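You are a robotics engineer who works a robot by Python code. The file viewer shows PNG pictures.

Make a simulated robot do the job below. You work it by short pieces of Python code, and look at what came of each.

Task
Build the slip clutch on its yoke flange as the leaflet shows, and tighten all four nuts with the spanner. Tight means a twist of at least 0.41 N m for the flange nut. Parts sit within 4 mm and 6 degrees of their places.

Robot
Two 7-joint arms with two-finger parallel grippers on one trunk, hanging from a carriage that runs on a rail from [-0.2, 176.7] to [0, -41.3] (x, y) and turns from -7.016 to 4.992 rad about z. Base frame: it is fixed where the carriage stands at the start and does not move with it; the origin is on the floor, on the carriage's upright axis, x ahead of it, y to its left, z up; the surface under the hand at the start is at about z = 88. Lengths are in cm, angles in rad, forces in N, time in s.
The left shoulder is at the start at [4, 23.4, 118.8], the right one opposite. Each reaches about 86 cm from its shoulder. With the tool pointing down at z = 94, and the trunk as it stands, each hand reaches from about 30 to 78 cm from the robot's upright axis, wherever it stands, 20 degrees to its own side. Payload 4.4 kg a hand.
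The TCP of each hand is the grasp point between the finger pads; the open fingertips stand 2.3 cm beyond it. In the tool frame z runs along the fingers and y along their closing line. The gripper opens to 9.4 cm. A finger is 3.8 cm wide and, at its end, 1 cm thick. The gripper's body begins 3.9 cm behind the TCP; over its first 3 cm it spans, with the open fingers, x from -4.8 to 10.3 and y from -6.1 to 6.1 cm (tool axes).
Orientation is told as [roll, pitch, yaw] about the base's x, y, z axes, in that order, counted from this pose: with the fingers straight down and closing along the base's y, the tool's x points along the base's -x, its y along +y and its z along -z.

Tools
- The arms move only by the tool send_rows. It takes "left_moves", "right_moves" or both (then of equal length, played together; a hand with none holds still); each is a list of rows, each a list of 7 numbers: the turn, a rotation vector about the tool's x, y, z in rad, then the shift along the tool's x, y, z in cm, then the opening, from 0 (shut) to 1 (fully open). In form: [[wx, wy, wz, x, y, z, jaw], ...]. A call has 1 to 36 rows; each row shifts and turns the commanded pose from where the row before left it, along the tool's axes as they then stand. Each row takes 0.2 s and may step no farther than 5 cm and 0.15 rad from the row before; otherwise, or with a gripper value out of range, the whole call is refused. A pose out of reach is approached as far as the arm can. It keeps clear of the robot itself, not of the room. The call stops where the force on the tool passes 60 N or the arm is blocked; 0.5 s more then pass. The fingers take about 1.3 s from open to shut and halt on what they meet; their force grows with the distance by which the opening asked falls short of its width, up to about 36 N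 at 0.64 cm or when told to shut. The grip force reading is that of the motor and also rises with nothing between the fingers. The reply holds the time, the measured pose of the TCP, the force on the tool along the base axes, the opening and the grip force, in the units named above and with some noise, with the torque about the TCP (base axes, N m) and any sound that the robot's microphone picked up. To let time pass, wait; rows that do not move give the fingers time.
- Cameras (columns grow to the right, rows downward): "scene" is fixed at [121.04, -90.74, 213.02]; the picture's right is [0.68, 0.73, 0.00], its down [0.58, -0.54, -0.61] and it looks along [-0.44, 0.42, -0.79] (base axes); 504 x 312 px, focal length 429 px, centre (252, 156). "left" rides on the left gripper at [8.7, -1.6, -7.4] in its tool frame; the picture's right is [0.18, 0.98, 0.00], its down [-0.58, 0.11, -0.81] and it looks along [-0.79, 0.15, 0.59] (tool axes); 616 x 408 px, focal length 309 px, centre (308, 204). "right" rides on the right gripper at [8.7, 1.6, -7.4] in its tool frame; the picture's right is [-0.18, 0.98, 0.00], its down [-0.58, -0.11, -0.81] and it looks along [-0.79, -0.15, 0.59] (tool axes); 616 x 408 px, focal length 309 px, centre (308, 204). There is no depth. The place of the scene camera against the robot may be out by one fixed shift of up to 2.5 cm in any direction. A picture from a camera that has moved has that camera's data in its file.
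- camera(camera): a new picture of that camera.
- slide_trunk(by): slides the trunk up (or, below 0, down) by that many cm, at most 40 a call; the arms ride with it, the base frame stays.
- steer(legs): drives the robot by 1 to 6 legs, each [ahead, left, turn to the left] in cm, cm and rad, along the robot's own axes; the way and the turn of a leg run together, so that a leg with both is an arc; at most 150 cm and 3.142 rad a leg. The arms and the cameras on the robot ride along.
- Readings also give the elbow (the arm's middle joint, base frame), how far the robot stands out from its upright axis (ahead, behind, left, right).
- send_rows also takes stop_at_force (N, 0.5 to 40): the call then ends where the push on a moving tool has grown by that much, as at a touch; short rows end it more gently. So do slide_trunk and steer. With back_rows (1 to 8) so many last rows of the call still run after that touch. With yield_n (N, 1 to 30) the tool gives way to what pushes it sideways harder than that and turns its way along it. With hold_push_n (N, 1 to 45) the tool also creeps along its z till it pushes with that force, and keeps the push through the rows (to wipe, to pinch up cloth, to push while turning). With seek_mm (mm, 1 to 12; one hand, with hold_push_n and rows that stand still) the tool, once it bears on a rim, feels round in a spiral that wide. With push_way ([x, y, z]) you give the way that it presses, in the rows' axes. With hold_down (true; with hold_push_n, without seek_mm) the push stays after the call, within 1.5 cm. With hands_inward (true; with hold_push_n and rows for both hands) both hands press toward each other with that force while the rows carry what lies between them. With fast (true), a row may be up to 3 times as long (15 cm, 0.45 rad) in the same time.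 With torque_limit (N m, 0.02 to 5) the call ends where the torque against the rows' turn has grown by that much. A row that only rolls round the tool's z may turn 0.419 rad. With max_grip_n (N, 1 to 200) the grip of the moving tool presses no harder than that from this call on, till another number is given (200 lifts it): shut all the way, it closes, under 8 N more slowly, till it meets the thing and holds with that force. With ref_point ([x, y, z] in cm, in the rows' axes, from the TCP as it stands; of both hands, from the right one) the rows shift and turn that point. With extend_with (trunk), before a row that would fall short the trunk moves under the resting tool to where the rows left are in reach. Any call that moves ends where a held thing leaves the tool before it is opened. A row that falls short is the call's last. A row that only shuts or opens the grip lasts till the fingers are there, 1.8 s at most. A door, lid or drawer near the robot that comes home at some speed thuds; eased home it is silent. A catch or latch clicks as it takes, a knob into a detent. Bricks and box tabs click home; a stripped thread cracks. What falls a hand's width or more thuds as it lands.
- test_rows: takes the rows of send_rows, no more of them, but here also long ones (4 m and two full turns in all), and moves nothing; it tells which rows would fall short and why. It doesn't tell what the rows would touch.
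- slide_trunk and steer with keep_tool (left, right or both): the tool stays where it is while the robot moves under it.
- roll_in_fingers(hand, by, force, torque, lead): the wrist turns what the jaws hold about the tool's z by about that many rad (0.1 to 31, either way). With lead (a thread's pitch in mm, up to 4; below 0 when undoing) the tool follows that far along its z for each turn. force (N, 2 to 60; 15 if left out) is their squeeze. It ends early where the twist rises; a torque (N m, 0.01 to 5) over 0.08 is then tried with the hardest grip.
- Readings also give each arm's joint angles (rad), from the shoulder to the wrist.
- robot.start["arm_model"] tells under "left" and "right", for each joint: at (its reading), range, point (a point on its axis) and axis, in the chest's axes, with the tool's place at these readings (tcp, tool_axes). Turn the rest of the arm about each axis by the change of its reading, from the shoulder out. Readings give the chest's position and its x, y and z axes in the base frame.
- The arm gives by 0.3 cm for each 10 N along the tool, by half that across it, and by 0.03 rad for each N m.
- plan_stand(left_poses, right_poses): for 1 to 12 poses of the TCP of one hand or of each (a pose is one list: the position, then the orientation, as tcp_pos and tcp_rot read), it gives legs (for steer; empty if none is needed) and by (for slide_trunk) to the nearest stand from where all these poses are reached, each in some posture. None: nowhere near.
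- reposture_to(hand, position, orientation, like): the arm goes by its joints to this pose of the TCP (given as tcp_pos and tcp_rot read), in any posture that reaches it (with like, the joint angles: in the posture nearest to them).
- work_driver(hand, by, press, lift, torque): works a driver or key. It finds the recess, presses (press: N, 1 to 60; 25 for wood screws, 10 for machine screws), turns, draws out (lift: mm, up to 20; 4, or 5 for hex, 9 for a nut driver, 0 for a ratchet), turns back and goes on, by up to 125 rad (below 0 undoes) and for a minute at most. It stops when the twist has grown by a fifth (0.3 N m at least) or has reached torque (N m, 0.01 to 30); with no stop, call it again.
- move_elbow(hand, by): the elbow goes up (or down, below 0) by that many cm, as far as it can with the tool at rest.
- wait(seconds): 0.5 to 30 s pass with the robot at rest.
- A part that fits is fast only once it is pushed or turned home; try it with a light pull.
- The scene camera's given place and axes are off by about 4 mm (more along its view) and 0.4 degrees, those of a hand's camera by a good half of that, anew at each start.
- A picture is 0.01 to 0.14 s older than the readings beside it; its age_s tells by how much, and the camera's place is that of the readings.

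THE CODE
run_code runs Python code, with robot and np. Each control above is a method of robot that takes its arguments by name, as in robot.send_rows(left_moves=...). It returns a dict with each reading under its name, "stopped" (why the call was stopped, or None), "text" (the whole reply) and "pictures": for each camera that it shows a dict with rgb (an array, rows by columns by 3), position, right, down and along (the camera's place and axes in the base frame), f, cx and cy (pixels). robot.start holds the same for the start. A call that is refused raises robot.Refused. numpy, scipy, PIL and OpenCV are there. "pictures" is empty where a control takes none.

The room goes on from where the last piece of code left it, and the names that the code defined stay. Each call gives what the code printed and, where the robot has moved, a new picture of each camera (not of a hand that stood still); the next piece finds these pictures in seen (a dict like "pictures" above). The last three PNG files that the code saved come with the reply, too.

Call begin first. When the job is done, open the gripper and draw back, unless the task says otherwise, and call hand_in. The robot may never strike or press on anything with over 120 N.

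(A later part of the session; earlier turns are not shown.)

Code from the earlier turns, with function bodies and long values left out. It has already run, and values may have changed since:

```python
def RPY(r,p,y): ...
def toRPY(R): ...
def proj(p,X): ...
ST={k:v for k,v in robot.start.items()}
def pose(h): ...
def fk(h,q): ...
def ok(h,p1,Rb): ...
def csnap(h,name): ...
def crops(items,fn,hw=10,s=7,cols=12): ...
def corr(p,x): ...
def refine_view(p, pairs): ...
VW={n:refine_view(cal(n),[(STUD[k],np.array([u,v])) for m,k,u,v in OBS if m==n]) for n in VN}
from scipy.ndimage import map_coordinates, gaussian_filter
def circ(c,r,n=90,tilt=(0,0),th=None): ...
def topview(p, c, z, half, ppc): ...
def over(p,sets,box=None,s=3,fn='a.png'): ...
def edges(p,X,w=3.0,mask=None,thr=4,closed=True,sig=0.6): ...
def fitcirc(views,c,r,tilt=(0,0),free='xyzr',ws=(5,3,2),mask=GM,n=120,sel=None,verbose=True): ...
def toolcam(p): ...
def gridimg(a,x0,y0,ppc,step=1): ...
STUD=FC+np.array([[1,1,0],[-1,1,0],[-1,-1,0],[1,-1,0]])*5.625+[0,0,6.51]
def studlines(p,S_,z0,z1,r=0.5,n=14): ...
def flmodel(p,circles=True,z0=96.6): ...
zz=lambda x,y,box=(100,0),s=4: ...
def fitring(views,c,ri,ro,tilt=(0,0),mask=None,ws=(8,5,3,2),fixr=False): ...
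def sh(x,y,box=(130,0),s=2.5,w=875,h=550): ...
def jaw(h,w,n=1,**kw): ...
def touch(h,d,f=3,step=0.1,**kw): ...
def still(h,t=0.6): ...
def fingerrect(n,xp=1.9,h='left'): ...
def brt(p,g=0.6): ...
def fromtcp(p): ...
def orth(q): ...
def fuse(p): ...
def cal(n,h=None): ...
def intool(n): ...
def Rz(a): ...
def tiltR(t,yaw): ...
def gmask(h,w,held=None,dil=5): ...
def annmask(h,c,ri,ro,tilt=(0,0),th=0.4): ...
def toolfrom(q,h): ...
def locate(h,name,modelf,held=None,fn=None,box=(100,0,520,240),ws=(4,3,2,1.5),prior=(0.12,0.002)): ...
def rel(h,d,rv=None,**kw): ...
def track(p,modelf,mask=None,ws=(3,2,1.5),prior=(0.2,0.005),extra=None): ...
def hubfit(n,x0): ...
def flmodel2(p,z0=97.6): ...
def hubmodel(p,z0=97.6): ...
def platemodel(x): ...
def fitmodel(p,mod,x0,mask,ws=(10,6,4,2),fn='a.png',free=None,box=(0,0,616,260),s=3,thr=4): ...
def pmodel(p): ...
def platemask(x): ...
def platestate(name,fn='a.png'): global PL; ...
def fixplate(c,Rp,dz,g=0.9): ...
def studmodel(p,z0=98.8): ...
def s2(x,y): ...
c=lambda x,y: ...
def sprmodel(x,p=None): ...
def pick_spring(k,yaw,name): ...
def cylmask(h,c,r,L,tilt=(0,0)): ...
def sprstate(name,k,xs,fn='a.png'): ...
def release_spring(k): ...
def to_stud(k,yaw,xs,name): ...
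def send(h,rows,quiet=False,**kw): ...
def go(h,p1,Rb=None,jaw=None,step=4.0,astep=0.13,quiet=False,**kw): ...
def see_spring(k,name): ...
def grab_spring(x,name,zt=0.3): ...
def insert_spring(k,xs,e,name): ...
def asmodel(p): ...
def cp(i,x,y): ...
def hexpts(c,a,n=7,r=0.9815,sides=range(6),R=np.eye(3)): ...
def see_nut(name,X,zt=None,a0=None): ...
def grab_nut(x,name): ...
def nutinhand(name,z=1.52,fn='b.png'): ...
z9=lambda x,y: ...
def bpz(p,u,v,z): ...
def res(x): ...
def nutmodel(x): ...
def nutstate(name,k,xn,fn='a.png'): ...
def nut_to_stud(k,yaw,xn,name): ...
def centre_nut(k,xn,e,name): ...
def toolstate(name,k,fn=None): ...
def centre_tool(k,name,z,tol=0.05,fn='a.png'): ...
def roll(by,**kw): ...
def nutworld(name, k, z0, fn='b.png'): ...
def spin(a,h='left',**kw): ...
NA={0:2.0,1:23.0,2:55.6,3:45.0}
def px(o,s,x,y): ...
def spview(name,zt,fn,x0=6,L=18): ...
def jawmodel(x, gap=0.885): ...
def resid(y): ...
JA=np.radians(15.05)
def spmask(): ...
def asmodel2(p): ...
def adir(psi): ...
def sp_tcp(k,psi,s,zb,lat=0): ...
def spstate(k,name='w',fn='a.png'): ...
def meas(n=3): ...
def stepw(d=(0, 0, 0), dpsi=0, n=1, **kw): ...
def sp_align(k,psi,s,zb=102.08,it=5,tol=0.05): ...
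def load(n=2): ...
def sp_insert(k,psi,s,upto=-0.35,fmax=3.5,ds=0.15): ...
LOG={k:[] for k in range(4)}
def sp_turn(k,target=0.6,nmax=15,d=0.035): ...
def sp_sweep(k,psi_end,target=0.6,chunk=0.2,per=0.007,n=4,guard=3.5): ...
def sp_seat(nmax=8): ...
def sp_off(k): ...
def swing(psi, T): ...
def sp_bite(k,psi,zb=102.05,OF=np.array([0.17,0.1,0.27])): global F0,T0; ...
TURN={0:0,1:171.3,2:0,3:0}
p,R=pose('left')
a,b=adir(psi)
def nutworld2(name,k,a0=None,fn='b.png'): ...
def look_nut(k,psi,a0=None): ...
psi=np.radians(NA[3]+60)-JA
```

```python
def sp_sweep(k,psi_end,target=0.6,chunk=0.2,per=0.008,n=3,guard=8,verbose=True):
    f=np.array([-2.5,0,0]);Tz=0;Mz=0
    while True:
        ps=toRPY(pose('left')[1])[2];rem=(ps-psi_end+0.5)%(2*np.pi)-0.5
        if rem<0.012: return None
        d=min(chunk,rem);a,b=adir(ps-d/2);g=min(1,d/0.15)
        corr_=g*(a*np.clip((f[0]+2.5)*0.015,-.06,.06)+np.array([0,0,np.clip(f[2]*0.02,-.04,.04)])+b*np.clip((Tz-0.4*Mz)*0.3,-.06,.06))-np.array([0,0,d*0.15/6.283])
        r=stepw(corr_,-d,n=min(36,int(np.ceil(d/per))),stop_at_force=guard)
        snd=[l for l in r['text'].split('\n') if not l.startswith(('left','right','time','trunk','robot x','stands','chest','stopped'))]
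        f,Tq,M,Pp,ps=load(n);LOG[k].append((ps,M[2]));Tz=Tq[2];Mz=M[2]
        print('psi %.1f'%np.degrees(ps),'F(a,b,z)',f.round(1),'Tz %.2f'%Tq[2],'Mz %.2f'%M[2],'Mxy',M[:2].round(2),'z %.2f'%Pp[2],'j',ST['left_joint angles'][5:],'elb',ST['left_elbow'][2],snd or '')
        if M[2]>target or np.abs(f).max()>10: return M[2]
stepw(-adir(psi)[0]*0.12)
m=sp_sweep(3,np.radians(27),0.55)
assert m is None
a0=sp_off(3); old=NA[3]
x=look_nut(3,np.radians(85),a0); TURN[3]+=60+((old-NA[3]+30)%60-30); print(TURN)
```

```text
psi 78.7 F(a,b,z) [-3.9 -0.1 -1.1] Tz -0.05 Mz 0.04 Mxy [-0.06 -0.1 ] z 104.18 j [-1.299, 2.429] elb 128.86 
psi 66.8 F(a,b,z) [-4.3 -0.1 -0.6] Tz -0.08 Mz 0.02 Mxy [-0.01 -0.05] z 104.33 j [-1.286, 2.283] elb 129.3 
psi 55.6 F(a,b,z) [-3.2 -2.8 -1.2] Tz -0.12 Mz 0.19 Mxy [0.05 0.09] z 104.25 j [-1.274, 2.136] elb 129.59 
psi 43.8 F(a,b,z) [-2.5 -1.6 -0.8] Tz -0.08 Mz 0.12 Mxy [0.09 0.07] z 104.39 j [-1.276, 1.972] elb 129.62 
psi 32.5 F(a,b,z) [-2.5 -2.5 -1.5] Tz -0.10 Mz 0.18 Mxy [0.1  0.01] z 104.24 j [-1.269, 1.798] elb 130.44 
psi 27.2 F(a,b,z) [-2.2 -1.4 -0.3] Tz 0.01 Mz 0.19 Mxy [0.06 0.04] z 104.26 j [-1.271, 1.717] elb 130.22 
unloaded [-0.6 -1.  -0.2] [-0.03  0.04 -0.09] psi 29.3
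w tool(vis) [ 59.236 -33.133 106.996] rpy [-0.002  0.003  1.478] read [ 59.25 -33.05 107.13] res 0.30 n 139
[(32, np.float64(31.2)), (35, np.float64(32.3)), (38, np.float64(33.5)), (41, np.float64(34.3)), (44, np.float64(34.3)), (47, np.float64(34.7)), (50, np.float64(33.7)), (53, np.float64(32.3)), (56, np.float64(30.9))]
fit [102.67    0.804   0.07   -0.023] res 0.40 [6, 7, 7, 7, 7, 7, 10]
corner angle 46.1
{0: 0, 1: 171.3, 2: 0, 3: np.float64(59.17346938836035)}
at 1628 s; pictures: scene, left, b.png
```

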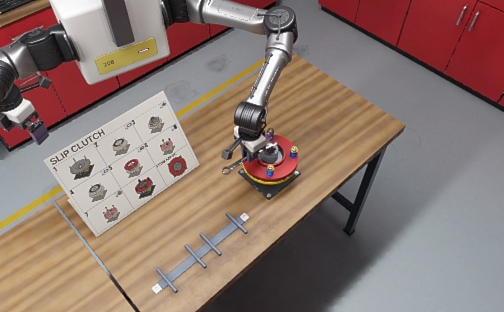

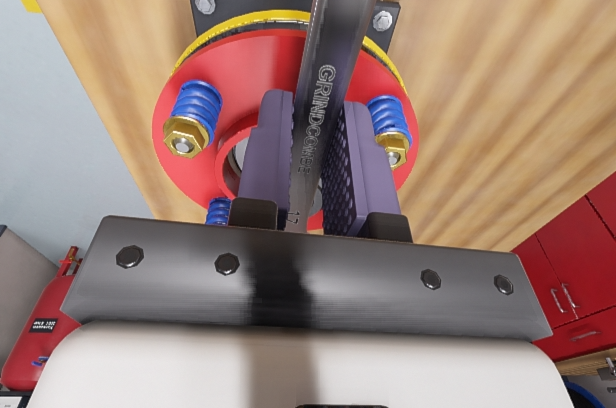

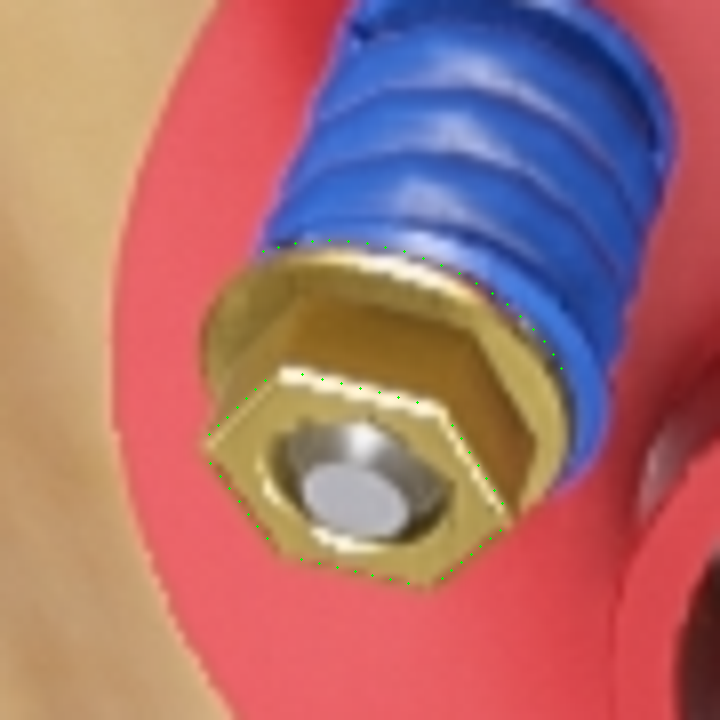

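```python
JX=np.array([-9.35,0.37,2.02])
psi=np.radians(NA[3]+60)-JA; print(np.degrees(psi))
s=sp_bite(3,psi,102.08,OF=np.array([0.05,0.25,0.3]))
assert s<0.2
stepw(-adir(psi)[0]*0.08)
m=sp_sweep(3,np.radians(27),0.55)
assert m is None
a0=sp_off(3); old=NA[3]
x=look_nut(3,np.radians(85),a0); TURN[3]+=60+((old-NA[3]+30)%60-30); print(TURN)
```

```text
91.00053745254024
[1.609, 0.276, -1.822, 1.056, 1.721, -1.382, 2.546] [46.16, -17.53, 129.1]
w tool(vis) [ 66.831 -42.232 104.336] rpy [0.002 0.003 1.589] read [ 66.91 -41.99 104.44] res 0.15 n 11
  jaw short 2.924 lateral 0.081 underside z 102.285 dir 46.1  read-vis [0.08 0.24 0.1 ]
w tool(vis) [ 66.702 -41.585 104.158] rpy [0.003 0.003 1.589] read [ 66.74 -41.3  104.28] res 0.21 n 12
  jaw short 2.266 lateral 0.028 underside z 102.108 dir 46.1  read-vis [0.04 0.28 0.12]
zero [ 0.21  0.08 -1.3 ] [-0.022  0.009 -0.005]
s 2.12 F(a,b,z) [0.  0.7 0.5] Tz 0.04 Tb 0.01 [ 66.59 -41.22 104.25]
s 1.97 F(a,b,z) [ 0.  -0.1  0.6] Tz 0.00 Tb 0.02 [ 66.64 -40.92 104.37]
s 1.82 F(a,b,z) [-0.1  1.  -0.6] Tz 0.03 Tb -0.01 [ 66.65 -40.8  104.38]
s 1.67 F(a,b,z) [ 0.1  1.4 -0.3] Tz 0.12 Tb -0.04 [ 66.6  -40.72 104.38]
s 1.52 F(a,b,z) [-0.2  1.3  0.2] Tz 0.10 Tb -0.03 [ 66.43 -40.64 104.32]
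s 1.37 F(a,b,z) [ 0.1  0.5 -0.7] Tz 0.09 Tb -0.01 [ 66.54 -40.5  104.37]
s 1.07 F(a,b,z) [-0.5 -0.1  0.2] Tz 0.01 Tb -0.03 [ 66.32 -40.17 104.33]
s 0.77 F(a,b,z) [-0.2 -0.5 -0.4] Tz -0.05 Tb 0.02 [ 66.2  -39.78 104.34]
s 0.47 F(a,b,z) [ 0.7  0.2 -0.1] Tz -0.01 Tb -0.00 [ 66.21 -39.58 104.28]
s 0.17 F(a,b,z) [-0.2  0.2  0.2] Tz 0.01 Tb -0.02 [ 66.13 -39.39 104.26]
s 0.02 F(a,b,z) [-0.6 -0.  -0.1] Tz 0.03 Tb -0.01 [ 66.01 -39.24 104.42]
s -0.13 F(a,b,z) [-2.1  0.6 -0.6] Tz -0.02 Tb 0.07 [ 66.13 -39.06 104.5 ]
s -0.28 F(a,b,z) [-7.5  0.7  0.6] Tz -0.18 Tb 0.07 [ 65.9  -39.19 104.46]
w tool(vis) [ 65.816 -39.392 104.378] rpy [-0.003  0.007  1.583] read [ 65.93 -39.26 104.5 ] res 0.17 n 12
  jaw short -0.061 lateral 0.203 underside z 102.293 dir 45.7  read-vis [0.11 0.13 0.12]
psi 79.7 F(a,b,z) [-4.4 -1.1 -0.2] Tz 0.10 Mz 0.30 Mxy [-0.02 -0.11] z 104.48 j [-1.311, 2.44] elb 128.51 
psi 68.0 F(a,b,z) [-3.6 -0.7 -0.6] Tz 0.07 Mz 0.20 Mxy [0.03 0.01] z 104.50 j [-1.309, 2.299] elb 128.94 
psi 56.6 F(a,b,z) [-4.3 -2.6  0.2] Tz 0.09 Mz 0.41 Mxy [0.07 0.1 ] z 104.46 j [-1.297, 2.15] elb 129.1 
psi 45.3 F(a,b,z) [-0.7 -2.9 -0.3] Tz 0.08 Mz 0.36 Mxy [-0.03 -0.05] z 104.44 j [-1.288, 1.991] elb 129.38 
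psi 33.5 F(a,b,z) [-2.5 -4.2 -0.9] Tz 0.03 Mz 0.46 Mxy [0.1 0.1] z 104.39 j [-1.288, 1.813] elb 129.4 
psi 27.0 F(a,b,z) [-1.6 -3.5 -1. ] Tz -0.03 Mz 0.32 Mxy [0.03 0.03] z 104.32 j [-1.29, 1.709] elb 129.41 
unloaded [-1.2 -1.   0.6] [ 0.01 -0.05 -0.08] psi 29.3
w tool(vis) [ 59.084 -33.384 107.07 ] rpy [ 0.    -0.002  1.476] read [ 59.19 -33.18 107.29] res 0.23 n 130
[(32, np.float64(30.8)), (35, np.float64(32.2)), (38, np.float64(33.7)), (41, np.float64(34.8)), (44, np.float64(35.0)), (47, np.float64(34.8)), (50, np.float64(33.9)), (53, np.float64(32.6)), (56, np.float64(30.8))]
fit [102.67    0.801   0.061  -0.024] res 0.36 [6, 7, 7, 7, 7, 7, 8]
corner angle 45.9
{0: 0, 1: 171.3, 2: 0, 3: np.float64(119.33078424543322)}
at 1712 s; pictures: scene, b.png
```

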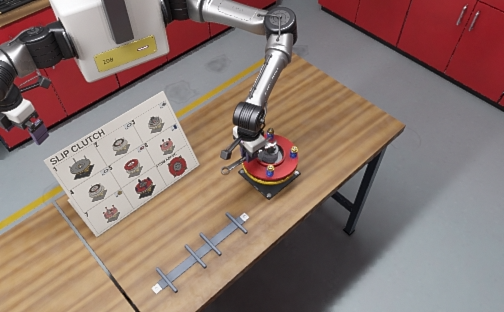

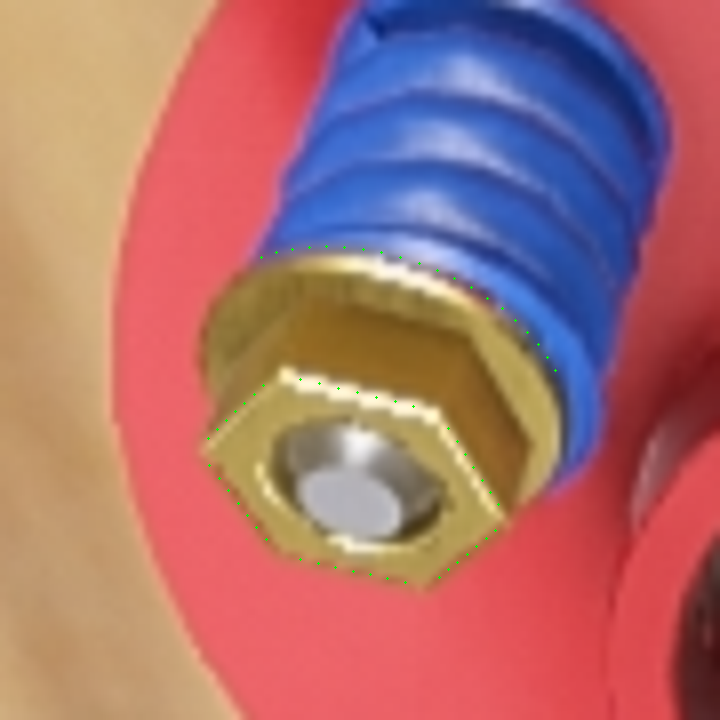

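```python
def sp_final(k,psi_end,target=0.66,d=0.014):
    f=np.array([-2.5,0,0]);Tz=0;Mz=0;out=[]
    while True:
        ps=toRPY(pose('left')[1])[2];rem=(ps-psi_end+0.5)%(2*np.pi)-0.5
        if rem<0.012: print(out); return None
        a,b=adir(ps)
        corr_=a*np.clip((f[0]+2.5)*0.004,-.015,.015)+np.array([0,0,np.clip(f[2]*0.004,-.01,.01)])+b*np.clip((Tz-0.4*Mz)*0.05,-.01,.01)
        r=stepw(corr_,-d,n=3)
        snd=[l for l in r['text'].split('\n') if not l.startswith(('left','right','time','trunk','robot x','stands','chest','stopped'))]
        if snd: print(snd)
        f,Tq,M,Pp,ps=load(2);LOG[k].append((ps,M[2]));Tz=Tq[2];Mz=M[2];out.append((round(float(np.degrees(ps)),1),round(float(Mz),2)))
        if Mz>target-0.04 or np.abs(f).max()>10:
            f,Tq,M,Pp,ps=load(6);print('check psi %.1f'%np.degrees(ps),f.round(1),'Tz %.2f Mz %.2f'%(Tq[2],M[2]))
            if M[2]>target or np.abs(f).max()>10: print(out); return M[2]
psi=np.radians(NA[3]+60)-JA; print(np.degrees(psi))
s=sp_bite(3,psi,102.08,OF=np.array([0.05,0.25,0.25]))
assert s<0.2
stepw(-adir(psi)[0]*0.08)
m=sp_final(3,np.radians(27))
print(m)
```

```text
90.8432225954674
[1.583, 0.29, -1.785, 1.075, 1.679, -1.388, 2.559] [45.97, -17.1, 129.28]
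w tool(vis) [ 66.829 -42.211 104.152] rpy [0.    0.002 1.586] read [ 66.92 -41.85 104.35] res 0.19 n 10
  jaw short 2.908 lateral 0.039 underside z 102.111 dir 45.9  read-vis [0.09 0.36 0.2 ]
w tool(vis) [ 66.763 -41.63  104.113] rpy [0.001 0.003 1.587] read [ 66.86 -41.43 104.39] res 0.19 n 13
  jaw short 2.330 lateral -0.045 underside z 102.070 dir 46.0  read-vis [0.1  0.2  0.28]
zero [ 0.05 -0.06 -1.4 ] [-0.008 -0.002 -0.01 ]
s 2.18 F(a,b,z) [-0.   0.2  0.8] Tz 0.00 Tb -0.02 [ 66.82 -41.22 104.42]
s 2.03 F(a,b,z) [ 0.6 -0.5  0.3] Tz 0.03 Tb 0.01 [ 66.58 -41.16 104.38]
s 1.88 F(a,b,z) [-0.2  0.1  0.7] Tz 0.01 Tb -0.01 [ 66.67 -40.96 104.29]
s 1.73 F(a,b,z) [-0.2  0.3  0. ] Tz 0.05 Tb 0.00 [ 66.7  -40.85 104.32]
s 1.58 F(a,b,z) [-2.8  1.2  0. ] Tz 0.06 Tb 0.06 [ 66.68 -40.83 104.38]
s 1.43 F(a,b,z) [0.1 0.8 0.2] Tz 0.13 Tb 0.02 [ 66.43 -40.48 104.44]
s 1.13 F(a,b,z) [0.2 1.2 0.1] Tz 0.14 Tb -0.02 [ 66.35 -40.27 104.32]
s 0.83 F(a,b,z) [-0.5  1.1 -0.5] Tz 0.05 Tb 0.02 [ 66.22 -40.07 104.44]
s 0.53 F(a,b,z) [-0.   0.2 -0.2] Tz 0.04 Tb 0.01 [ 66.16 -39.82 104.37]
s 0.23 F(a,b,z) [-0.2  0.3 -0.1] Tz -0.06 Tb 0.02 [ 66.14 -39.52 104.21]
s 0.08 F(a,b,z) [-0.4 -1.8  0.1] Tz -0.16 Tb -0.02 [ 66.04 -39.39 104.31]
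s -0.07 F(a,b,z) [0.  1.1 0.4] Tz 0.07 Tb 0.01 [ 65.95 -39.2  104.29]
s -0.22 F(a,b,z) [-2.3  0.6  0.8] Tz 0.01 Tb 0.01 [ 65.93 -39.17 104.27]
s -0.37 F(a,b,z) [-5.8  0.5 -0.1] Tz -0.01 Tb 0.07 [ 65.9  -39.16 104.3 ]
w tool(vis) [ 65.961 -39.364 104.13 ] rpy [0.    0.007 1.581] read [ 65.9  -39.16 104.3 ] res 0.20 n 17
  jaw short -0.047 lateral 0.049 underside z 102.045 dir 45.6  read-vis [-0.06  0.2   0.17]
check psi 69.9 [-3.7 -3.1  0.4] Tz 0.47 Mz 0.83
[(90.2, -0.0), (89.1, -0.01), (88.4, 0.06), (87.7, 0.04), (87.4, 0.17), (86.7, 0.34), (85.5, 0.42), (84.7, 0.3), (84.0, 0.24), (83.3, 0.47), (82.4, 0.38), (81.6, 0.37), (80.6, 0.41), (79.9, 0.42), (79.2, 0.41), (78.6, 0.38), (77.6, 0.47), (76.5, 0.38), (75.8, 0.3), (75.1, 0.4), (74.3, 0.4), (73.5, 0.4), (72.6, 0.4), (71.9, 0.52), (71.2, 0.39), (70.3, 0.48), (69.9, 0.85)]
0.8314374541800775
at 1798 s; pictures: scene, left
```

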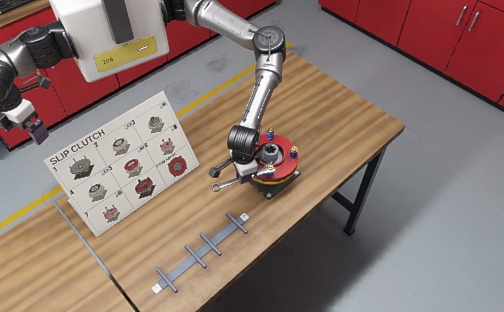

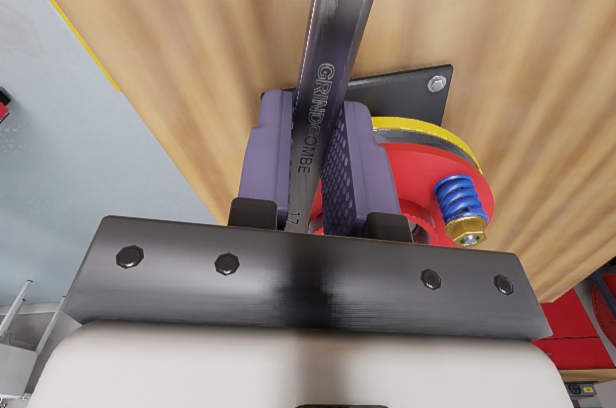

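```python
stepw(dpsi=-0.005,n=2);f,Tq,M,Pp,ps=load(5);print('psi %.1f'%np.degrees(ps),f.round(1),'Tz %.2f Mz %.2f'%(Tq[2],M[2]))
def sp_unload():
    for i in range(8):
        stepw(dpsi=0.012,n=2);f,Tq,M,Pp,ps=load(2);print('psi %.1f'%np.degrees(ps),f.round(1),'Mz %.2f'%M[2])
        if M[2]<0.12: break
if M[2]>0.85:
    sp_unload(); a0=sp_off(3); old=NA[3]
    x=look_nut(3,np.radians(85),a0); TURN[3]+=((old-NA[3])%60); print(TURN)
```

```text
psi 69.9 [-3.7 -3.1  0.1] Tz 0.47 Mz 0.84
at 1801 s; pictures: scene
```

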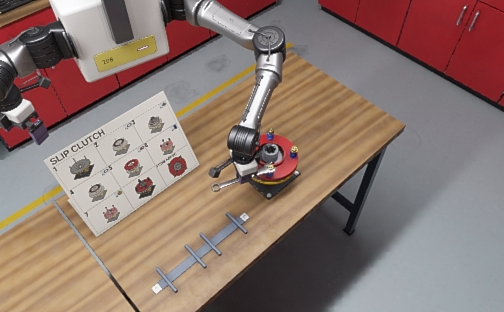

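```python
stepw(dpsi=-0.005,n=2);f,Tq,M,Pp,ps=load(5);print('psi %.1f'%np.degrees(ps),f.round(1),'Tz %.2f Mz %.2f'%(Tq[2],M[2]))
if M[2]>0.85:
    sp_unload(); a0=sp_off(3); old=NA[3]
    x=look_nut(3,np.radians(85),a0); TURN[3]+=((old-NA[3])%60); print(TURN)
```

```text
psi 69.6 [-6.7 -6.4 -0.3] Tz 0.67 Mz 1.39
psi 69.9 [-3.4 -3.   1.2] Mz 0.73
psi 70.0 [-4.1 -1.9  0.5] Mz 0.57
psi 70.4 [-3.5 -0.2  0.4] Mz 0.20
psi 71.1 [-3.1  0.   1. ] Mz -0.02
unloaded [-3.1 -0.3  0.6] [-0.07  0.01 -0.12] psi 73.2
w tool(vis) [ 59.154 -33.419 107.353] rpy [-0.001  0.002  1.488] read [ 59.4  -33.17 107.58] res 0.23 n 126
[(16, np.float64(32.3)), (19, np.float64(33.6)), (22, np.float64(35.0)), (25, np.float64(35.8)), (28, np.float64(36.4)), (31, np.float64(35.6)), (34, np.float64(34.9)), (37, np.float64(33.4)), (40, np.float64(31.9))]
fit [102.67    0.494   0.072  -0.043] res 0.23 [5, 7, 7, 7, 7, 5, 11]
corner angle 28.3
{0: 0, 1: 171.3, 2: 0, 3: np.float64(136.89170687713403)}
at 1820 s; pictures: scene, left, b.png
```

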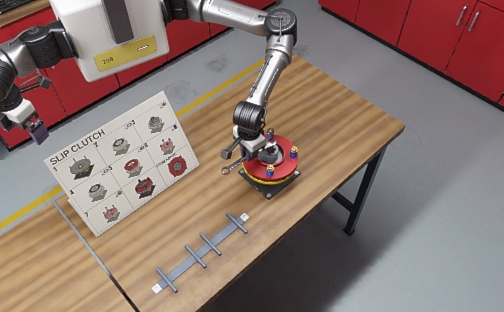

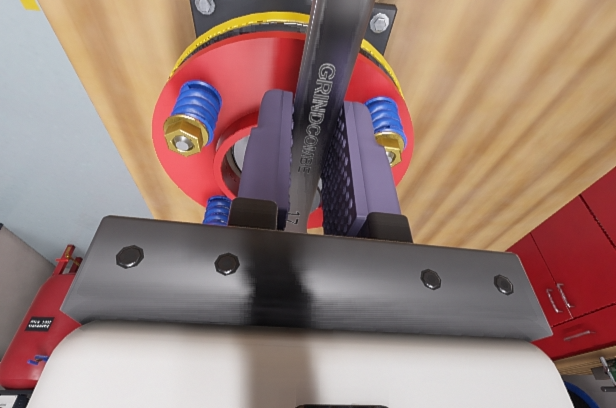

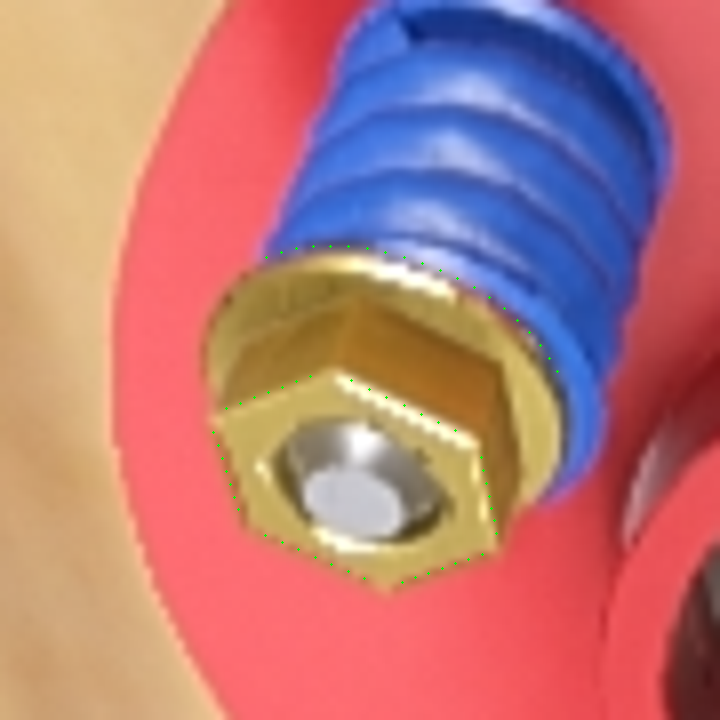

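```python
p,R=pose('left'); r=go('left',[p[0],p[1],109],quiet=True)
swing(np.radians(-40),[62,-16,109])
x=look_nut(0,np.radians(-100),2)
for ps_ in (-160,-150):
    T=sp_tcp(0,np.radians(ps_),3,105)+[.1,.2,.25];print(ps_,T,ok('left',T,RPY(0,0,np.radians(ps_))))
```

```text
w tool(vis) [ 71.935 -16.724 107.244] rpy [ 0.003  0.005 -1.743] read [ 71.75 -16.61 107.4 ] res 0.24 n 220
[(-10, np.float64(44.9)), (-7, np.float64(46.5)), (-4, np.float64(47.6)), (-1, np.float64(48.5)), (2, np.float64(48.4)), (5, np.float64(47.2)), (8, np.float64(45.6)), (11, np.float64(44.0)), (14, np.float64(42.5))]
fit [102.67    0.017   0.019  -0.034] res 0.20 [7, 7, 5, 7, 7, 6, 18]
corner angle 0.9
-160 [ 76.771 -13.347 107.27 ] True
-150 [ 75.687 -11.496 107.27 ] True
at 1828 s; pictures: scene, left, b.png
```

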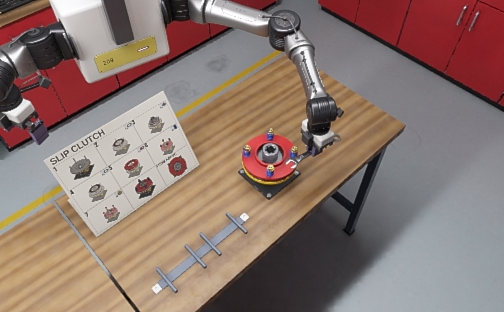

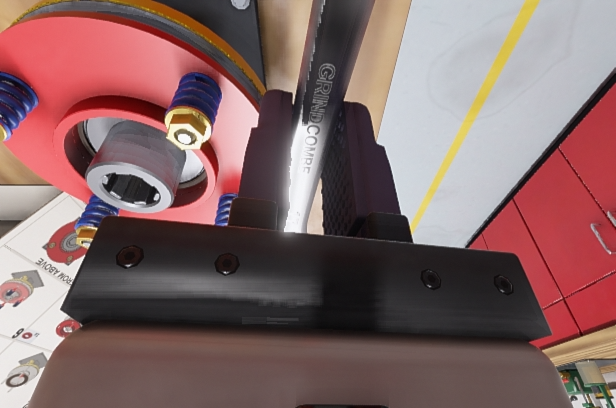

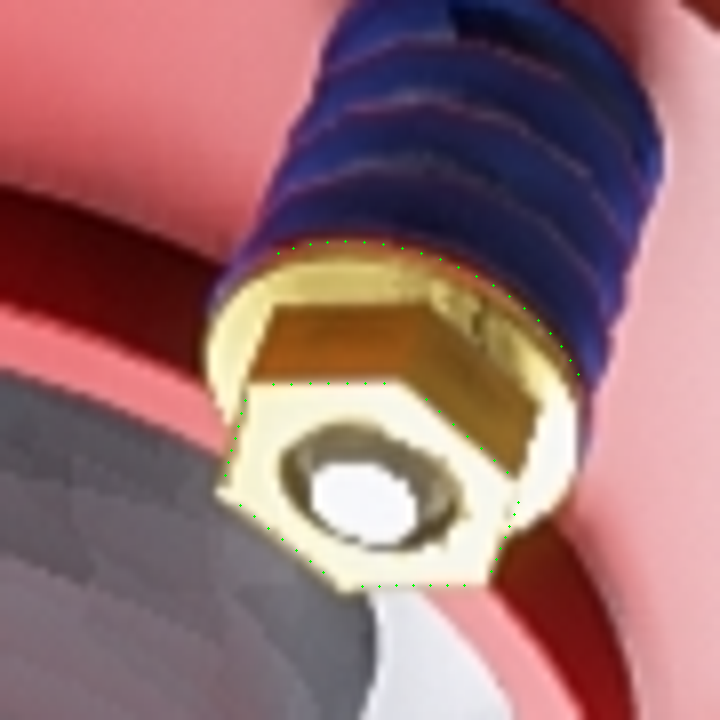

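```python
psi=np.radians(NA[0]-60)-JA; print(np.degrees(psi))
s=sp_bite(0,psi,102.08,OF=np.array([0.05,0.2,0.25]))
assert s<0.2
stepw(-adir(psi)[0]*0.08)
m=sp_sweep(0,np.radians(-160),0.36)
print(m)
```

```text
-74.10488185417529
[1.588, 1.108, -1.759, 1.574, 1.581, -1.391, -0.63] [34.2, 10.33, 129.02]
w tool(vis) [ 61.475  -7.21  104.158] rpy [-0.005  0.001 -1.292] read [ 61.45  -7.13 104.41] res 0.03 n 32
  jaw short 2.929 lateral 0.400 underside z 102.126 dir 1.0  read-vis [-0.02  0.08  0.25]
w tool(vis) [ 61.575  -7.791 104.216] rpy [-0.004  0.002 -1.291] read [ 61.62  -7.79 104.6 ] res 0.22 n 44
  jaw short 2.378 lateral 0.201 underside z 102.174 dir 1.1  read-vis [0.05 0.   0.38]
w tool(vis) [ 61.375  -8.004 104.084] rpy [-0.005  0.002 -1.292] read [ 61.3   -7.82 104.26] res 0.03 n 41
  jaw short 2.299 lateral -0.088 underside z 102.047 dir 1.0  read-vis [-0.08  0.18  0.18]
w tool(vis) [ 61.373  -8.034 104.068] rpy [-0.005  0.001 -1.292] read [ 61.31  -7.83 104.27] res 0.16 n 40
  jaw short 2.274 lateral -0.108 underside z 102.033 dir 1.0  read-vis [-0.06  0.2   0.2 ]
w tool(vis) [ 61.457  -7.879 104.193] rpy [-0.005  0.002 -1.292] read [ 61.5   -7.69 104.46] res 0.21 n 42
  jaw short 2.364 lateral 0.053 underside z 102.152 dir 1.1  read-vis [0.04 0.19 0.27]
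zero [ 0.18  0.09 -1.29] [ 0.02  -0.006  0.009]
s 2.21 F(a,b,z) [ 0.3 -0.5 -0.3] Tz 0.00 Tb -0.03 [ 61.56  -7.94 104.5 ]
s 2.06 F(a,b,z) [-0.5 -0.7 -0.2] Tz -0.02 Tb -0.01 [ 61.64  -8.   104.42]
s 1.91 F(a,b,z) [-0.2 -0.6  0.6] Tz -0.00 Tb -0.00 [ 61.75  -8.15 104.46]
s 1.76 F(a,b,z) [-0.1 -0.2  0.5] Tz 0.01 Tb -0.01 [ 61.76  -8.14 104.42]
s 1.61 F(a,b,z) [-2.1 -0.6 -0.4] Tz -0.13 Tb 0.08 [ 61.83  -8.25 104.33]
s 1.46 F(a,b,z) [-0.5 -0.   0.4] Tz -0.03 Tb 0.00 [ 61.85  -8.61 104.38]
s 1.16 F(a,b,z) [ 0.3 -0.7 -0.7] Tz -0.07 Tb 0.01 [ 61.97  -8.64 104.46]
s 0.86 F(a,b,z) [ 0.2 -2.2  0.5] Tz -0.23 Tb 0.01 [ 62.22  -8.92 104.47]
s 0.56 F(a,b,z) [ 0.2 -1.  -0.5] Tz -0.09 Tb 0.02 [ 62.32  -9.34 104.43]
s 0.26 F(a,b,z) [-0.2  0.2 -0.4] Tz 0.05 Tb 0.01 [ 62.46  -9.58 104.51]
s 0.11 F(a,b,z) [-0.2  0.6 -0.3] Tz 0.01 Tb -0.02 [ 62.51  -9.56 104.54]
s -0.04 F(a,b,z) [-0.4  1.   0.2] Tz 0.10 Tb -0.01 [ 62.66  -9.68 104.41]
s -0.19 F(a,b,z) [-2.2  1.9 -1.1] Tz 0.11 Tb 0.12 [ 62.67  -9.82 104.48]
s -0.34 F(a,b,z) [-4.5 -0.   1.4] Tz -0.09 Tb -0.03 [ 62.71  -9.76 104.46]
w tool(vis) [ 62.724  -9.903 104.122] rpy [-0.004  0.003 -1.299] read [ 62.71  -9.76 104.46] res 0.23 n 90
  jaw short -0.005 lateral 0.022 underside z 102.072 dir 0.6  read-vis [-0.01  0.14  0.34]
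psi -86.1 F(a,b,z) [-3.6 -0.5  0.6] Tz -0.14 Mz -0.02 Mxy [0.01 0.01] z 104.40 j [-1.351, -0.876] elb 127.93 
psi -97.5 F(a,b,z) [-3.9 -0.8  1.3] Tz -0.15 Mz 0.01 Mxy [0.09 0.02] z 104.40 j [-1.354, -1.124] elb 127.52 
psi -108.7 F(a,b,z) [-3.1 -0.  -0.3] Tz -0.09 Mz -0.02 Mxy [-0.05  0.02] z 104.39 j [-1.367, -1.361] elb 127.19 
psi -120.2 F(a,b,z) [-1.3 -0.6 -0.6] Tz -0.15 Mz -0.07 Mxy [-0. -0.] z 104.40 j [-1.381, -1.602] elb 126.79 
psi -132.0 F(a,b,z) [-2.4 -1.7  0.7] Tz -0.14 Mz 0.06 Mxy [-0.01 -0.03] z 104.29 j [-1.375, -1.843] elb 126.63 
psi -143.2 F(a,b,z) [-0.2 -2.  -1. ] Tz -0.14 Mz 0.04 Mxy [-0.05  0.02] z 104.40 j [-1.388, -2.061] elb 126.43 
psi -154.8 F(a,b,z) [ 1.  -2.3 -0.1] Tz -0.14 Mz 0.05 Mxy [-0.05 -0.1 ] z 104.28 j [-1.396, -2.278] elb 126.19 
psi -160.0 F(a,b,z) [ 1.9 -2.6 -0.4] Tz -0.16 Mz 0.04 Mxy [-0.06 -0.07] z 104.33 j [-1.4, -2.375] elb 125.91 
None
at 1918 s; pictures: scene, left
```

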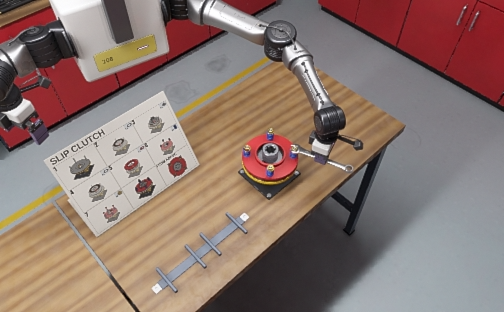

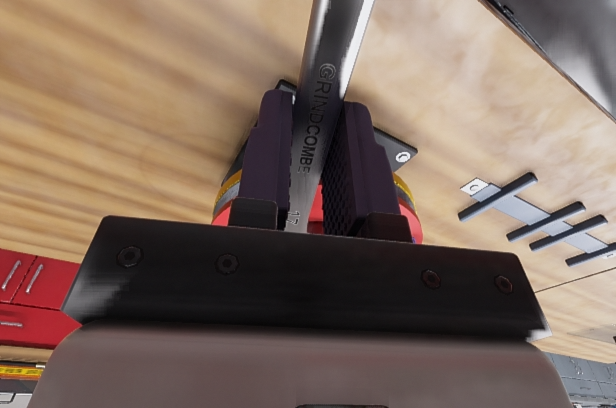

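```python
a0=sp_off(0); old=NA[0]
x=look_nut(0,np.radians(-100),a0); TURN[0]+=60+((old-NA[0])%60); print(TURN)
psi=np.radians(NA[0]-60)-JA; print(np.degrees(psi))
assert -50<np.degrees(psi)<-28
s=sp_bite(0,psi,102.08,OF=np.array([0.0,0.15,0.27]))
assert s<0.2
stepw(-adir(psi)[0]*0.08)
m=sp_sweep(0,np.radians(-102),0.28,n=4)
print(m)
```

```text
unloaded [-0.1 -1.3  0.2] [-0.02  0.01 -0.09] psi -157.8
w tool(vis) [ 72.255 -16.48  107.456] rpy [-0.001  0.001 -1.745] read [ 72.03 -16.19 107.66] res 0.22 n 222
[(25, np.float64(46.8)), (28, np.float64(48.4)), (31, np.float64(50.3)), (34, np.float64(51.6)), (37, np.float64(52.2)), (40, np.float64(51.7)), (43, np.float64(51.1)), (46, np.float64(49.8)), (49, np.float64(48.2))]
fit [102.67    0.661   0.034  -0.019] res 0.19 [7, 7, 7, 7, 7, 7, 18]
corner angle 37.9
{0: np.float64(83.06458791528141), 1: 171.3, 2: 0, 3: np.float64(136.89170687713403)}
-37.1694697694567
[1.487, 1.147, -1.63, 1.85, 1.492, -1.45, 0.258] [32.61, 11.16, 127.41]
w tool(vis) [ 55.192 -12.406 104.269] rpy [-0.001 -0.001 -0.648] read [ 55.16 -12.32 104.7 ] res 0.23 n 130
  jaw short 2.886 lateral -0.028 underside z 102.253 dir 37.9  read-vis [-0.03  0.09  0.43]
w tool(vis) [ 55.699 -12.524 104.157] rpy [-0.002 -0.    -0.648] read [ 55.65 -12.41 104.44] res 0.23 n 132
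  jaw short 2.373 lateral 0.052 underside z 102.136 dir 37.9  read-vis [-0.05  0.11  0.28]
w tool(vis) [ 55.744 -12.602 104.066] rpy [-0.002  0.001 -0.647] read [ 55.61 -12.53 104.37] res 0.24 n 135
  jaw short 2.303 lateral 0.001 underside z 102.039 dir 38.0  read-vis [-0.13  0.07  0.3 ]
zero [-0.03  0.31 -1.33] [0.015 0.006 0.012]
s 2.15 F(a,b,z) [ 0.5 -0.2 -0.2] Tz 0.00 Tb -0.00 [ 55.85 -12.54 104.38]
s 2.00 F(a,b,z) [-0.3 -0.6  0.2] Tz -0.03 Tb -0.01 [ 55.93 -12.54 104.53]
s 1.85 F(a,b,z) [-0.5 -0.2  0.5] Tz -0.01 Tb -0.00 [ 56.13 -12.53 104.37]
s 1.70 F(a,b,z) [-0.3 -1.  -0.5] Tz -0.02 Tb -0.02 [ 56.24 -12.73 104.38]
s 1.55 F(a,b,z) [-0.1 -0.5 -0.1] Tz -0.01 Tb -0.01 [ 56.41 -12.73 104.42]
s 1.40 F(a,b,z) [-0.6 -0.7  0.1] Tz -0.03 Tb 0.00 [ 56.6  -12.76 104.4 ]
s 1.10 F(a,b,z) [ 0.3 -1.4  0.1] Tz -0.13 Tb -0.02 [ 56.81 -12.78 104.51]
s 0.80 F(a,b,z) [-0.5  0.4  0.2] Tz -0.02 Tb 0.01 [ 56.97 -13.02 104.43]
s 0.50 F(a,b,z) [-0.1 -0.2 -0.1] Tz -0.03 Tb 0.01 [ 57.22 -13.08 104.39]
s 0.20 F(a,b,z) [-0.   1.2 -0. ] Tz 0.10 Tb 0.04 [ 57.67 -13.37 104.29]
s 0.05 F(a,b,z) [-0.1 -0.2 -0.4] Tz -0.07 Tb 0.05 [ 57.8  -13.23 104.38]
s -0.10 F(a,b,z) [-1.3 -0.4  0.2] Tz -0.04 Tb 0.04 [ 57.88 -13.43 104.32]
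s -0.25 F(a,b,z) [-4.8 -0.2 -0.4] Tz -0.10 Tb 0.07 [ 57.9  -13.41 104.33]
w tool(vis) [ 57.903 -13.447 104.106] rpy [-0.002  0.003 -0.649] read [ 57.9  -13.41 104.33] res 0.28 n 139
  jaw short -0.009 lateral 0.016 underside z 102.060 dir 37.9  read-vis [-0.    0.04  0.22]
psi -48.7 F(a,b,z) [-4.9 -1.2  1.5] Tz -0.12 Mz 0.09 Mxy [0.04 0.04] z 104.37 j [-1.405, -0.047] elb 126.49 
psi -60.2 F(a,b,z) [-4.1 -1.3  0.7] Tz -0.15 Mz 0.06 Mxy [ 0.05 -0.01] z 104.34 j [-1.403, -0.305] elb 126.32 
psi -71.4 F(a,b,z) [-3.3 -2.   0.2] Tz -0.13 Mz 0.12 Mxy [0.05 0.01] z 104.35 j [-1.393, -0.557] elb 126.8 
psi -82.8 F(a,b,z) [-2.9 -2.2 -0.2] Tz -0.07 Mz 0.19 Mxy [0.03 0.07] z 104.36 j [-1.398, -0.808] elb 126.32 
psi -94.7 F(a,b,z) [ 0.3 -3.1 -1.6] Tz -0.08 Mz 0.19 Mxy [-0.   -0.02] z 104.44 j [-1.41, -1.066] elb 126.63 
psi -102.1 F(a,b,z) [-0.3 -3.6 -1.6] Tz -0.16 Mz 0.18 Mxy [-0.03 -0.09] z 104.45 j [-1.415, -1.225] elb 126.21 
None
at 2005 s; pictures: scene, left, b.png
```

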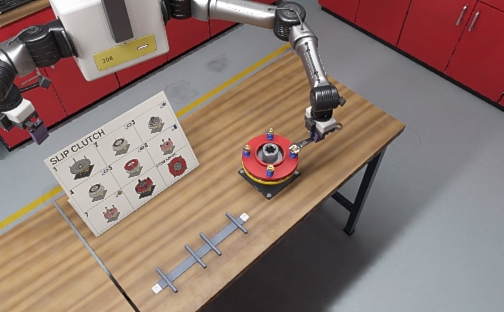

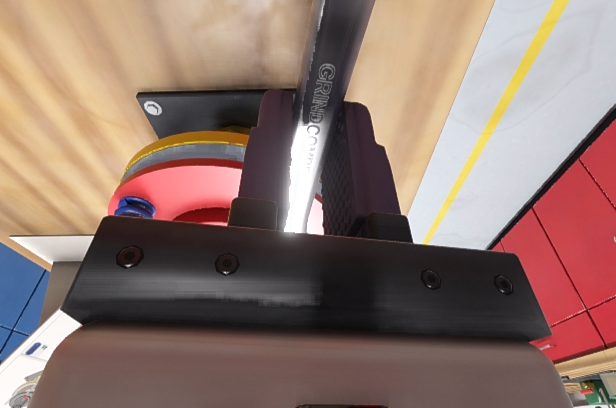

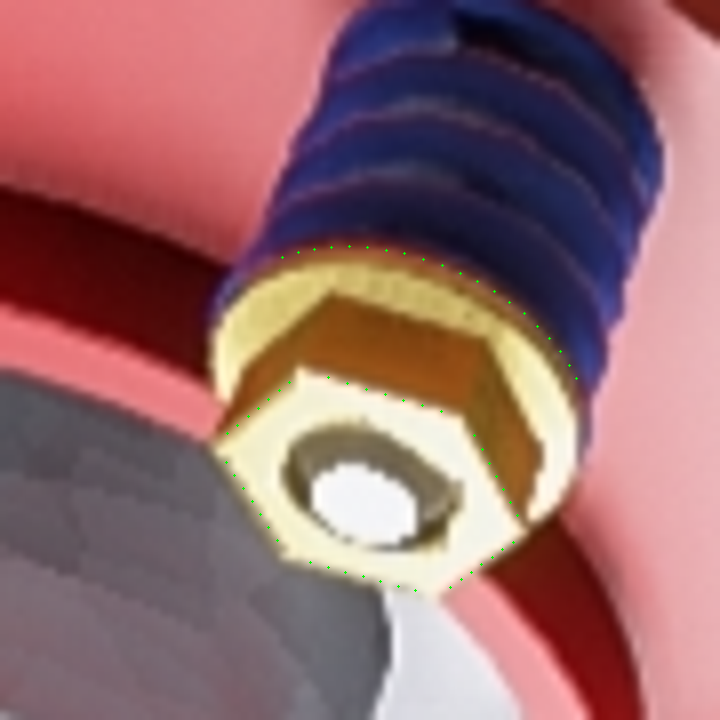

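```python
stepw(adir(np.radians(-102))[0]*0.06)
m=sp_sweep(0,np.radians(-132),0.42,chunk=0.1,n=3)
print(m)
assert m is None or m<0.55
a0=sp_off(0); old=NA[0]
x=look_nut(0,np.radians(-100),a0); TURN[0]+=60+((old-NA[0])%60); print(TURN)
ps_=NA[0]-15.05-60
if ps_>-30: ps_-=60
psi=np.radians(ps_); print(ps_)
s=sp_bite(0,psi,102.06,OF=np.array([0.0,0.15,0.27]))
assert s<0.2
stepw(-adir(psi)[0]*0.08)
m=sp_final(0,np.radians(-158))
print(m)
```

```text
psi -108.0 F(a,b,z) [-1.9 -4.1 -0.4] Tz -0.20 Mz 0.22 Mxy [0.02 0.03] z 104.37 j [-1.398, -1.349] elb 126.22 
psi -113.6 F(a,b,z) [-0.4 -4.6 -1.7] Tz -0.20 Mz 0.23 Mxy [-0.06 -0.08] z 104.35 j [-1.407, -1.464] elb 126.27 
psi -119.4 F(a,b,z) [ 0.3 -4.4 -1.2] Tz -0.21 Mz 0.19 Mxy [ 0.06 -0.01] z 104.39 j [-1.408, -1.59] elb 125.98 
psi -124.8 F(a,b,z) [-0.6 -4.  -0.4] Tz -0.12 Mz 0.26 Mxy [-0.05 -0.08] z 104.31 j [-1.414, -1.698] elb 126.09 
psi -130.5 F(a,b,z) [-0.9 -4.1 -1.3] Tz -0.13 Mz 0.26 Mxy [-0.02 -0.08] z 104.30 j [-1.419, -1.813] elb 125.88 
psi -132.0 F(a,b,z) [-0.3 -4.4 -0.7] Tz -0.11 Mz 0.30 Mxy [-0.03 -0.05] z 104.38 j [-1.421, -1.847] elb 125.67 
None
unloaded [-0.7 -2.6  0.1] [ 0.05  0.02 -0.26] psi -130.2
w tool(vis) [ 72.163 -16.614 107.095] rpy [ 0.001  0.003 -1.745] read [ 71.99 -16.4  107.3 ] res 0.23 n 219
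[(-7, np.float64(45.9)), (-4, np.float64(47.3)), (-1, np.float64(48.3)), (2, np.float64(48.4)), (5, np.float64(47.7)), (8, np.float64(46.7)), (11, np.float64(46.0)), (14, np.float64(44.7)), (17, np.float64(43.3))]
fit [102.67    0.068   0.056  -0.019] res 0.21 [7, 7, 7, 7, 7, 5, 19]
corner angle 3.9
{0: np.float64(177.06291634862004), 1: 171.3, 2: 0, 3: np.float64(136.89170687713403)}
-71.16779820279532
[1.494, 1.126, -1.62, 1.599, 1.539, -1.45, -0.572] [33.53, 10.52, 127.2]
w tool(vis) [ 60.548  -8.02  104.155] rpy [ 0.001  0.003 -1.241] read [ 60.52  -7.89 104.53] res 0.20 n 42
  jaw short 2.630 lateral -0.193 underside z 102.112 dir 3.9  read-vis [-0.03  0.13  0.38]
w tool(vis) [ 60.844  -8.131 104.176] rpy [ 0.001  0.003 -1.241] read [ 60.8   -8.   104.52] res 0.17 n 56
  jaw short 2.372 lateral -0.005 underside z 102.131 dir 4.0  read-vis [-0.04  0.13  0.34]
w tool(vis) [ 60.874  -8.254 104.094] rpy [ 0.001  0.003 -1.24 ] read [ 60.83  -8.11 104.41] res 0.21 n 56
  jaw short 2.254 lateral -0.043 underside z 102.044 dir 4.0  read-vis [-0.04  0.14  0.32]
zero [ 0.14 -0.41 -1.12] [ 0.012 -0.     0.001]
s 2.10 F(a,b,z) [-0.7  0.1  0.6] Tz -0.02 Tb 0.02 [ 60.96  -8.16 104.31]
s 1.95 F(a,b,z) [-0.1  0.1  0. ] Tz -0.02 Tb 0.01 [ 61.04  -8.16 104.38]
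s 1.80 F(a,b,z) [-0.5 -0.1 -0.4] Tz 0.01 Tb 0.02 [ 61.13  -8.39 104.45]
s 1.65 F(a,b,z) [-0.4  0.2  0.1] Tz -0.02 Tb -0.01 [ 61.2   -8.54 104.54]
s 1.50 F(a,b,z) [-0.4  0.2  0.4] Tz -0.02 Tb 0.02 [ 61.35  -8.8  104.41]
s 1.35 F(a,b,z) [-1.1 -0.7  0.2] Tz -0.15 Tb -0.01 [ 61.47  -8.74 104.38]
s 1.05 F(a,b,z) [0.  1.1 0.2] Tz 0.08 Tb 0.02 [ 61.56  -9.11 104.45]
s 0.75 F(a,b,z) [-0.8  1.6 -0.5] Tz 0.10 Tb -0.00 [ 61.65  -9.36 104.34]
s 0.45 F(a,b,z) [-0.2  0.4 -0.7] Tz -0.04 Tb 0.01 [ 61.94  -9.56 104.44]
s 0.15 F(a,b,z) [ 0.1 -2.  -0.5] Tz -0.16 Tb 0.02 [ 62.04  -9.65 104.36]
s 0.00 F(a,b,z) [-0.4  0.  -0.8] Tz 0.00 Tb -0.00 [ 62.15  -9.79 104.37]
s -0.15 F(a,b,z) [-2.7  0.4 -1.2] Tz -0.02 Tb 0.07 [ 62.19 -10.03 104.38]
w tool(vis) [ 62.232 -10.134 104.064] rpy [ 0.001  0.006 -1.243] read [ 62.19 -10.03 104.38] res 0.22 n 89
  jaw short -0.054 lateral 0.009 underside z 101.991 dir 3.9  read-vis [-0.04  0.1   0.32]
check psi -124.0 [-1.1 -2.6  0.9] Tz 1.01 Mz 1.26
[(-71.8, 0.03), (-72.6, 0.26), (-73.5, 0.22), (-74.4, 0.27), (-74.9, 0.23), (-75.9, 0.3), (-76.9, 0.31), (-77.4, 0.14), (-78.5, 0.26), (-79.1, 0.3), (-80.1, 0.25), (-80.5, 0.27), (-81.4, 0.28), (-82.3, 0.18), (-83.0, 0.3), (-83.9, 0.33), (-84.7, 0.3), (-85.7, 0.29), (-86.7, 0.33), (-87.1, 0.25), (-87.8, 0.31), (-88.5, 0.4), (-89.4, 0.45), (-90.4, 0.33), (-91.3, 0.24), (-91.9, 0.34), (-92.5, 0.33), (-93.4, 0.39), (-94.4, 0.38), (-95.1, 0.32), (-95.8, 0.36), (-96.9, 0.35), (-97.5, 0.39), (-98.3, 0.3), (-99.5, 0.29), (-100.4, 0.35), (-101.1, 0.43), (-101.6, 0.29), (-102.6, 0.38), (-103.5, 0.41), (-104.0, 0.4), (-105.1, 0.37), (-105.7, 0.48), (-106.8, 0.33), (-107.3, 0.28), (-108.1, 0.45), (-109.0, 0.39), (-109.9, 0.28), (-110.9, 0.2), (-111.6, 0.42), (-112.5, 0.29), (-113.4, 0.45), (-114.6, 0.41), (-114.8, 0.29), (-115.6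, 0.54), (-116.7, 0.4), (-117.7, 0.38), (-117.9, 0.37), (-118.9, 0.44), (-119.8, 0.34), (-120.5, 0.36), (-121.6, 0.42), (-122.6, 0.47), (-123.2, 0.47), (-123.6, 0.43), (-124.0, 1.24)]
1.2634623224339045
at 2197 s; pictures: scene, left, b.png
```

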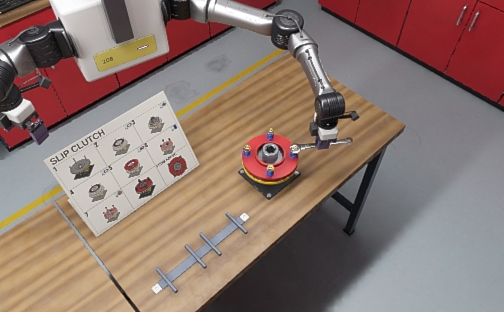

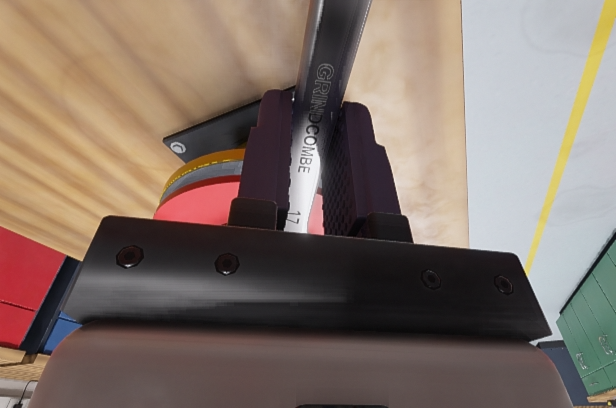

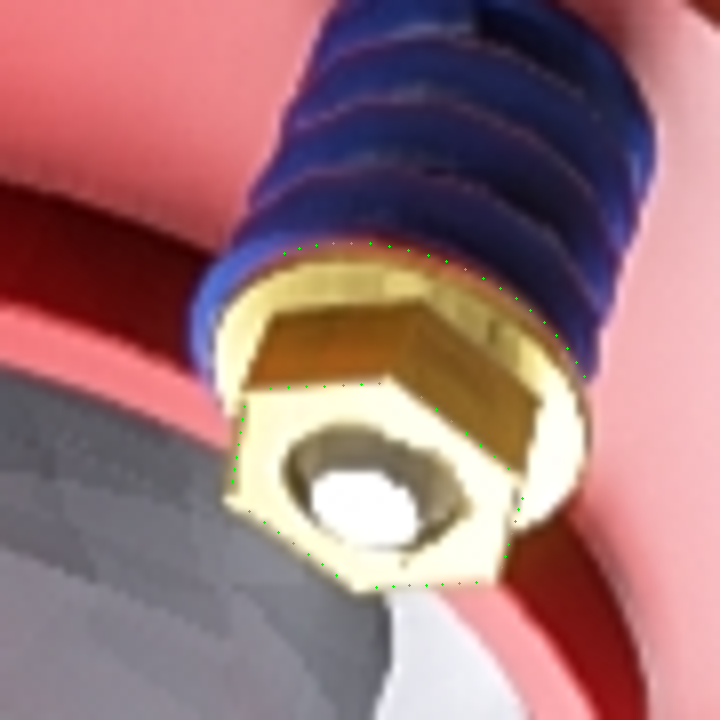

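```python
sp_unload(); a0=sp_off(0); old=NA[0]
x=look_nut(0,np.radians(-100),a0); TURN[0]+=((old-NA[0])%60); print(TURN)
p,R=pose('left'); r=go('left',[p[0],p[1],109],quiet=True)
swing(np.radians(-30),[58,-20,109])
x=look_nut(2,np.radians(20),55.6)
```

```text
psi -124.0 [-0.6 -1.   1.3] Mz 0.79
psi -123.6 [0.4 1.5 0.6] Mz 0.33
psi -123.4 [-0.8  3.1  0.1] Mz 0.07
unloaded [-1.   3.6  0.3] [-0.06 -0.05  0.3 ] psi -120.9
w tool(vis) [ 72.317 -16.816 107.199] rpy [-0.003  0.001 -1.745] read [ 72.16 -16.5  107.41] res 0.24 n 222
[(2, np.float64(42.9)), (5, np.float64(44.2)), (8, np.float64(46.0)), (11, np.float64(47.3)), (14, np.float64(48.1)), (17, np.float64(48.4)), (20, np.float64(48.0)), (23, np.float64(47.2)), (26, np.float64(45.3))]
fit [102.67    0.251   0.044  -0.027] res 0.17 [7, 7, 4, 7, 7, 4, 18]
corner angle 14.4
{0: np.float64(226.58858431544442), 1: 171.3, 2: 0, 3: np.float64(136.89170687713403)}
w tool(vis) [ 48.766 -25.811 106.992] rpy [-0.004 -0.005  0.35 ] read [ 48.87 -25.63 107.26] res 0.21 n 108
[(44, np.float64(29.7)), (47, np.float64(31.0)), (50, np.float64(32.1)), (53, np.float64(32.9)), (56, np.float64(33.3)), (59, np.float64(33.1)), (62, np.float64(32.2)), (65, np.float64(31.2)), (68, np.float64(30.1))]
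fit [102.67    0.997   0.029  -0.096] res 0.27 [6, 7, 7, 7, 7, 7, 10]
corner angle 57.1
at 2216 s; pictures: scene, left, b.png
```

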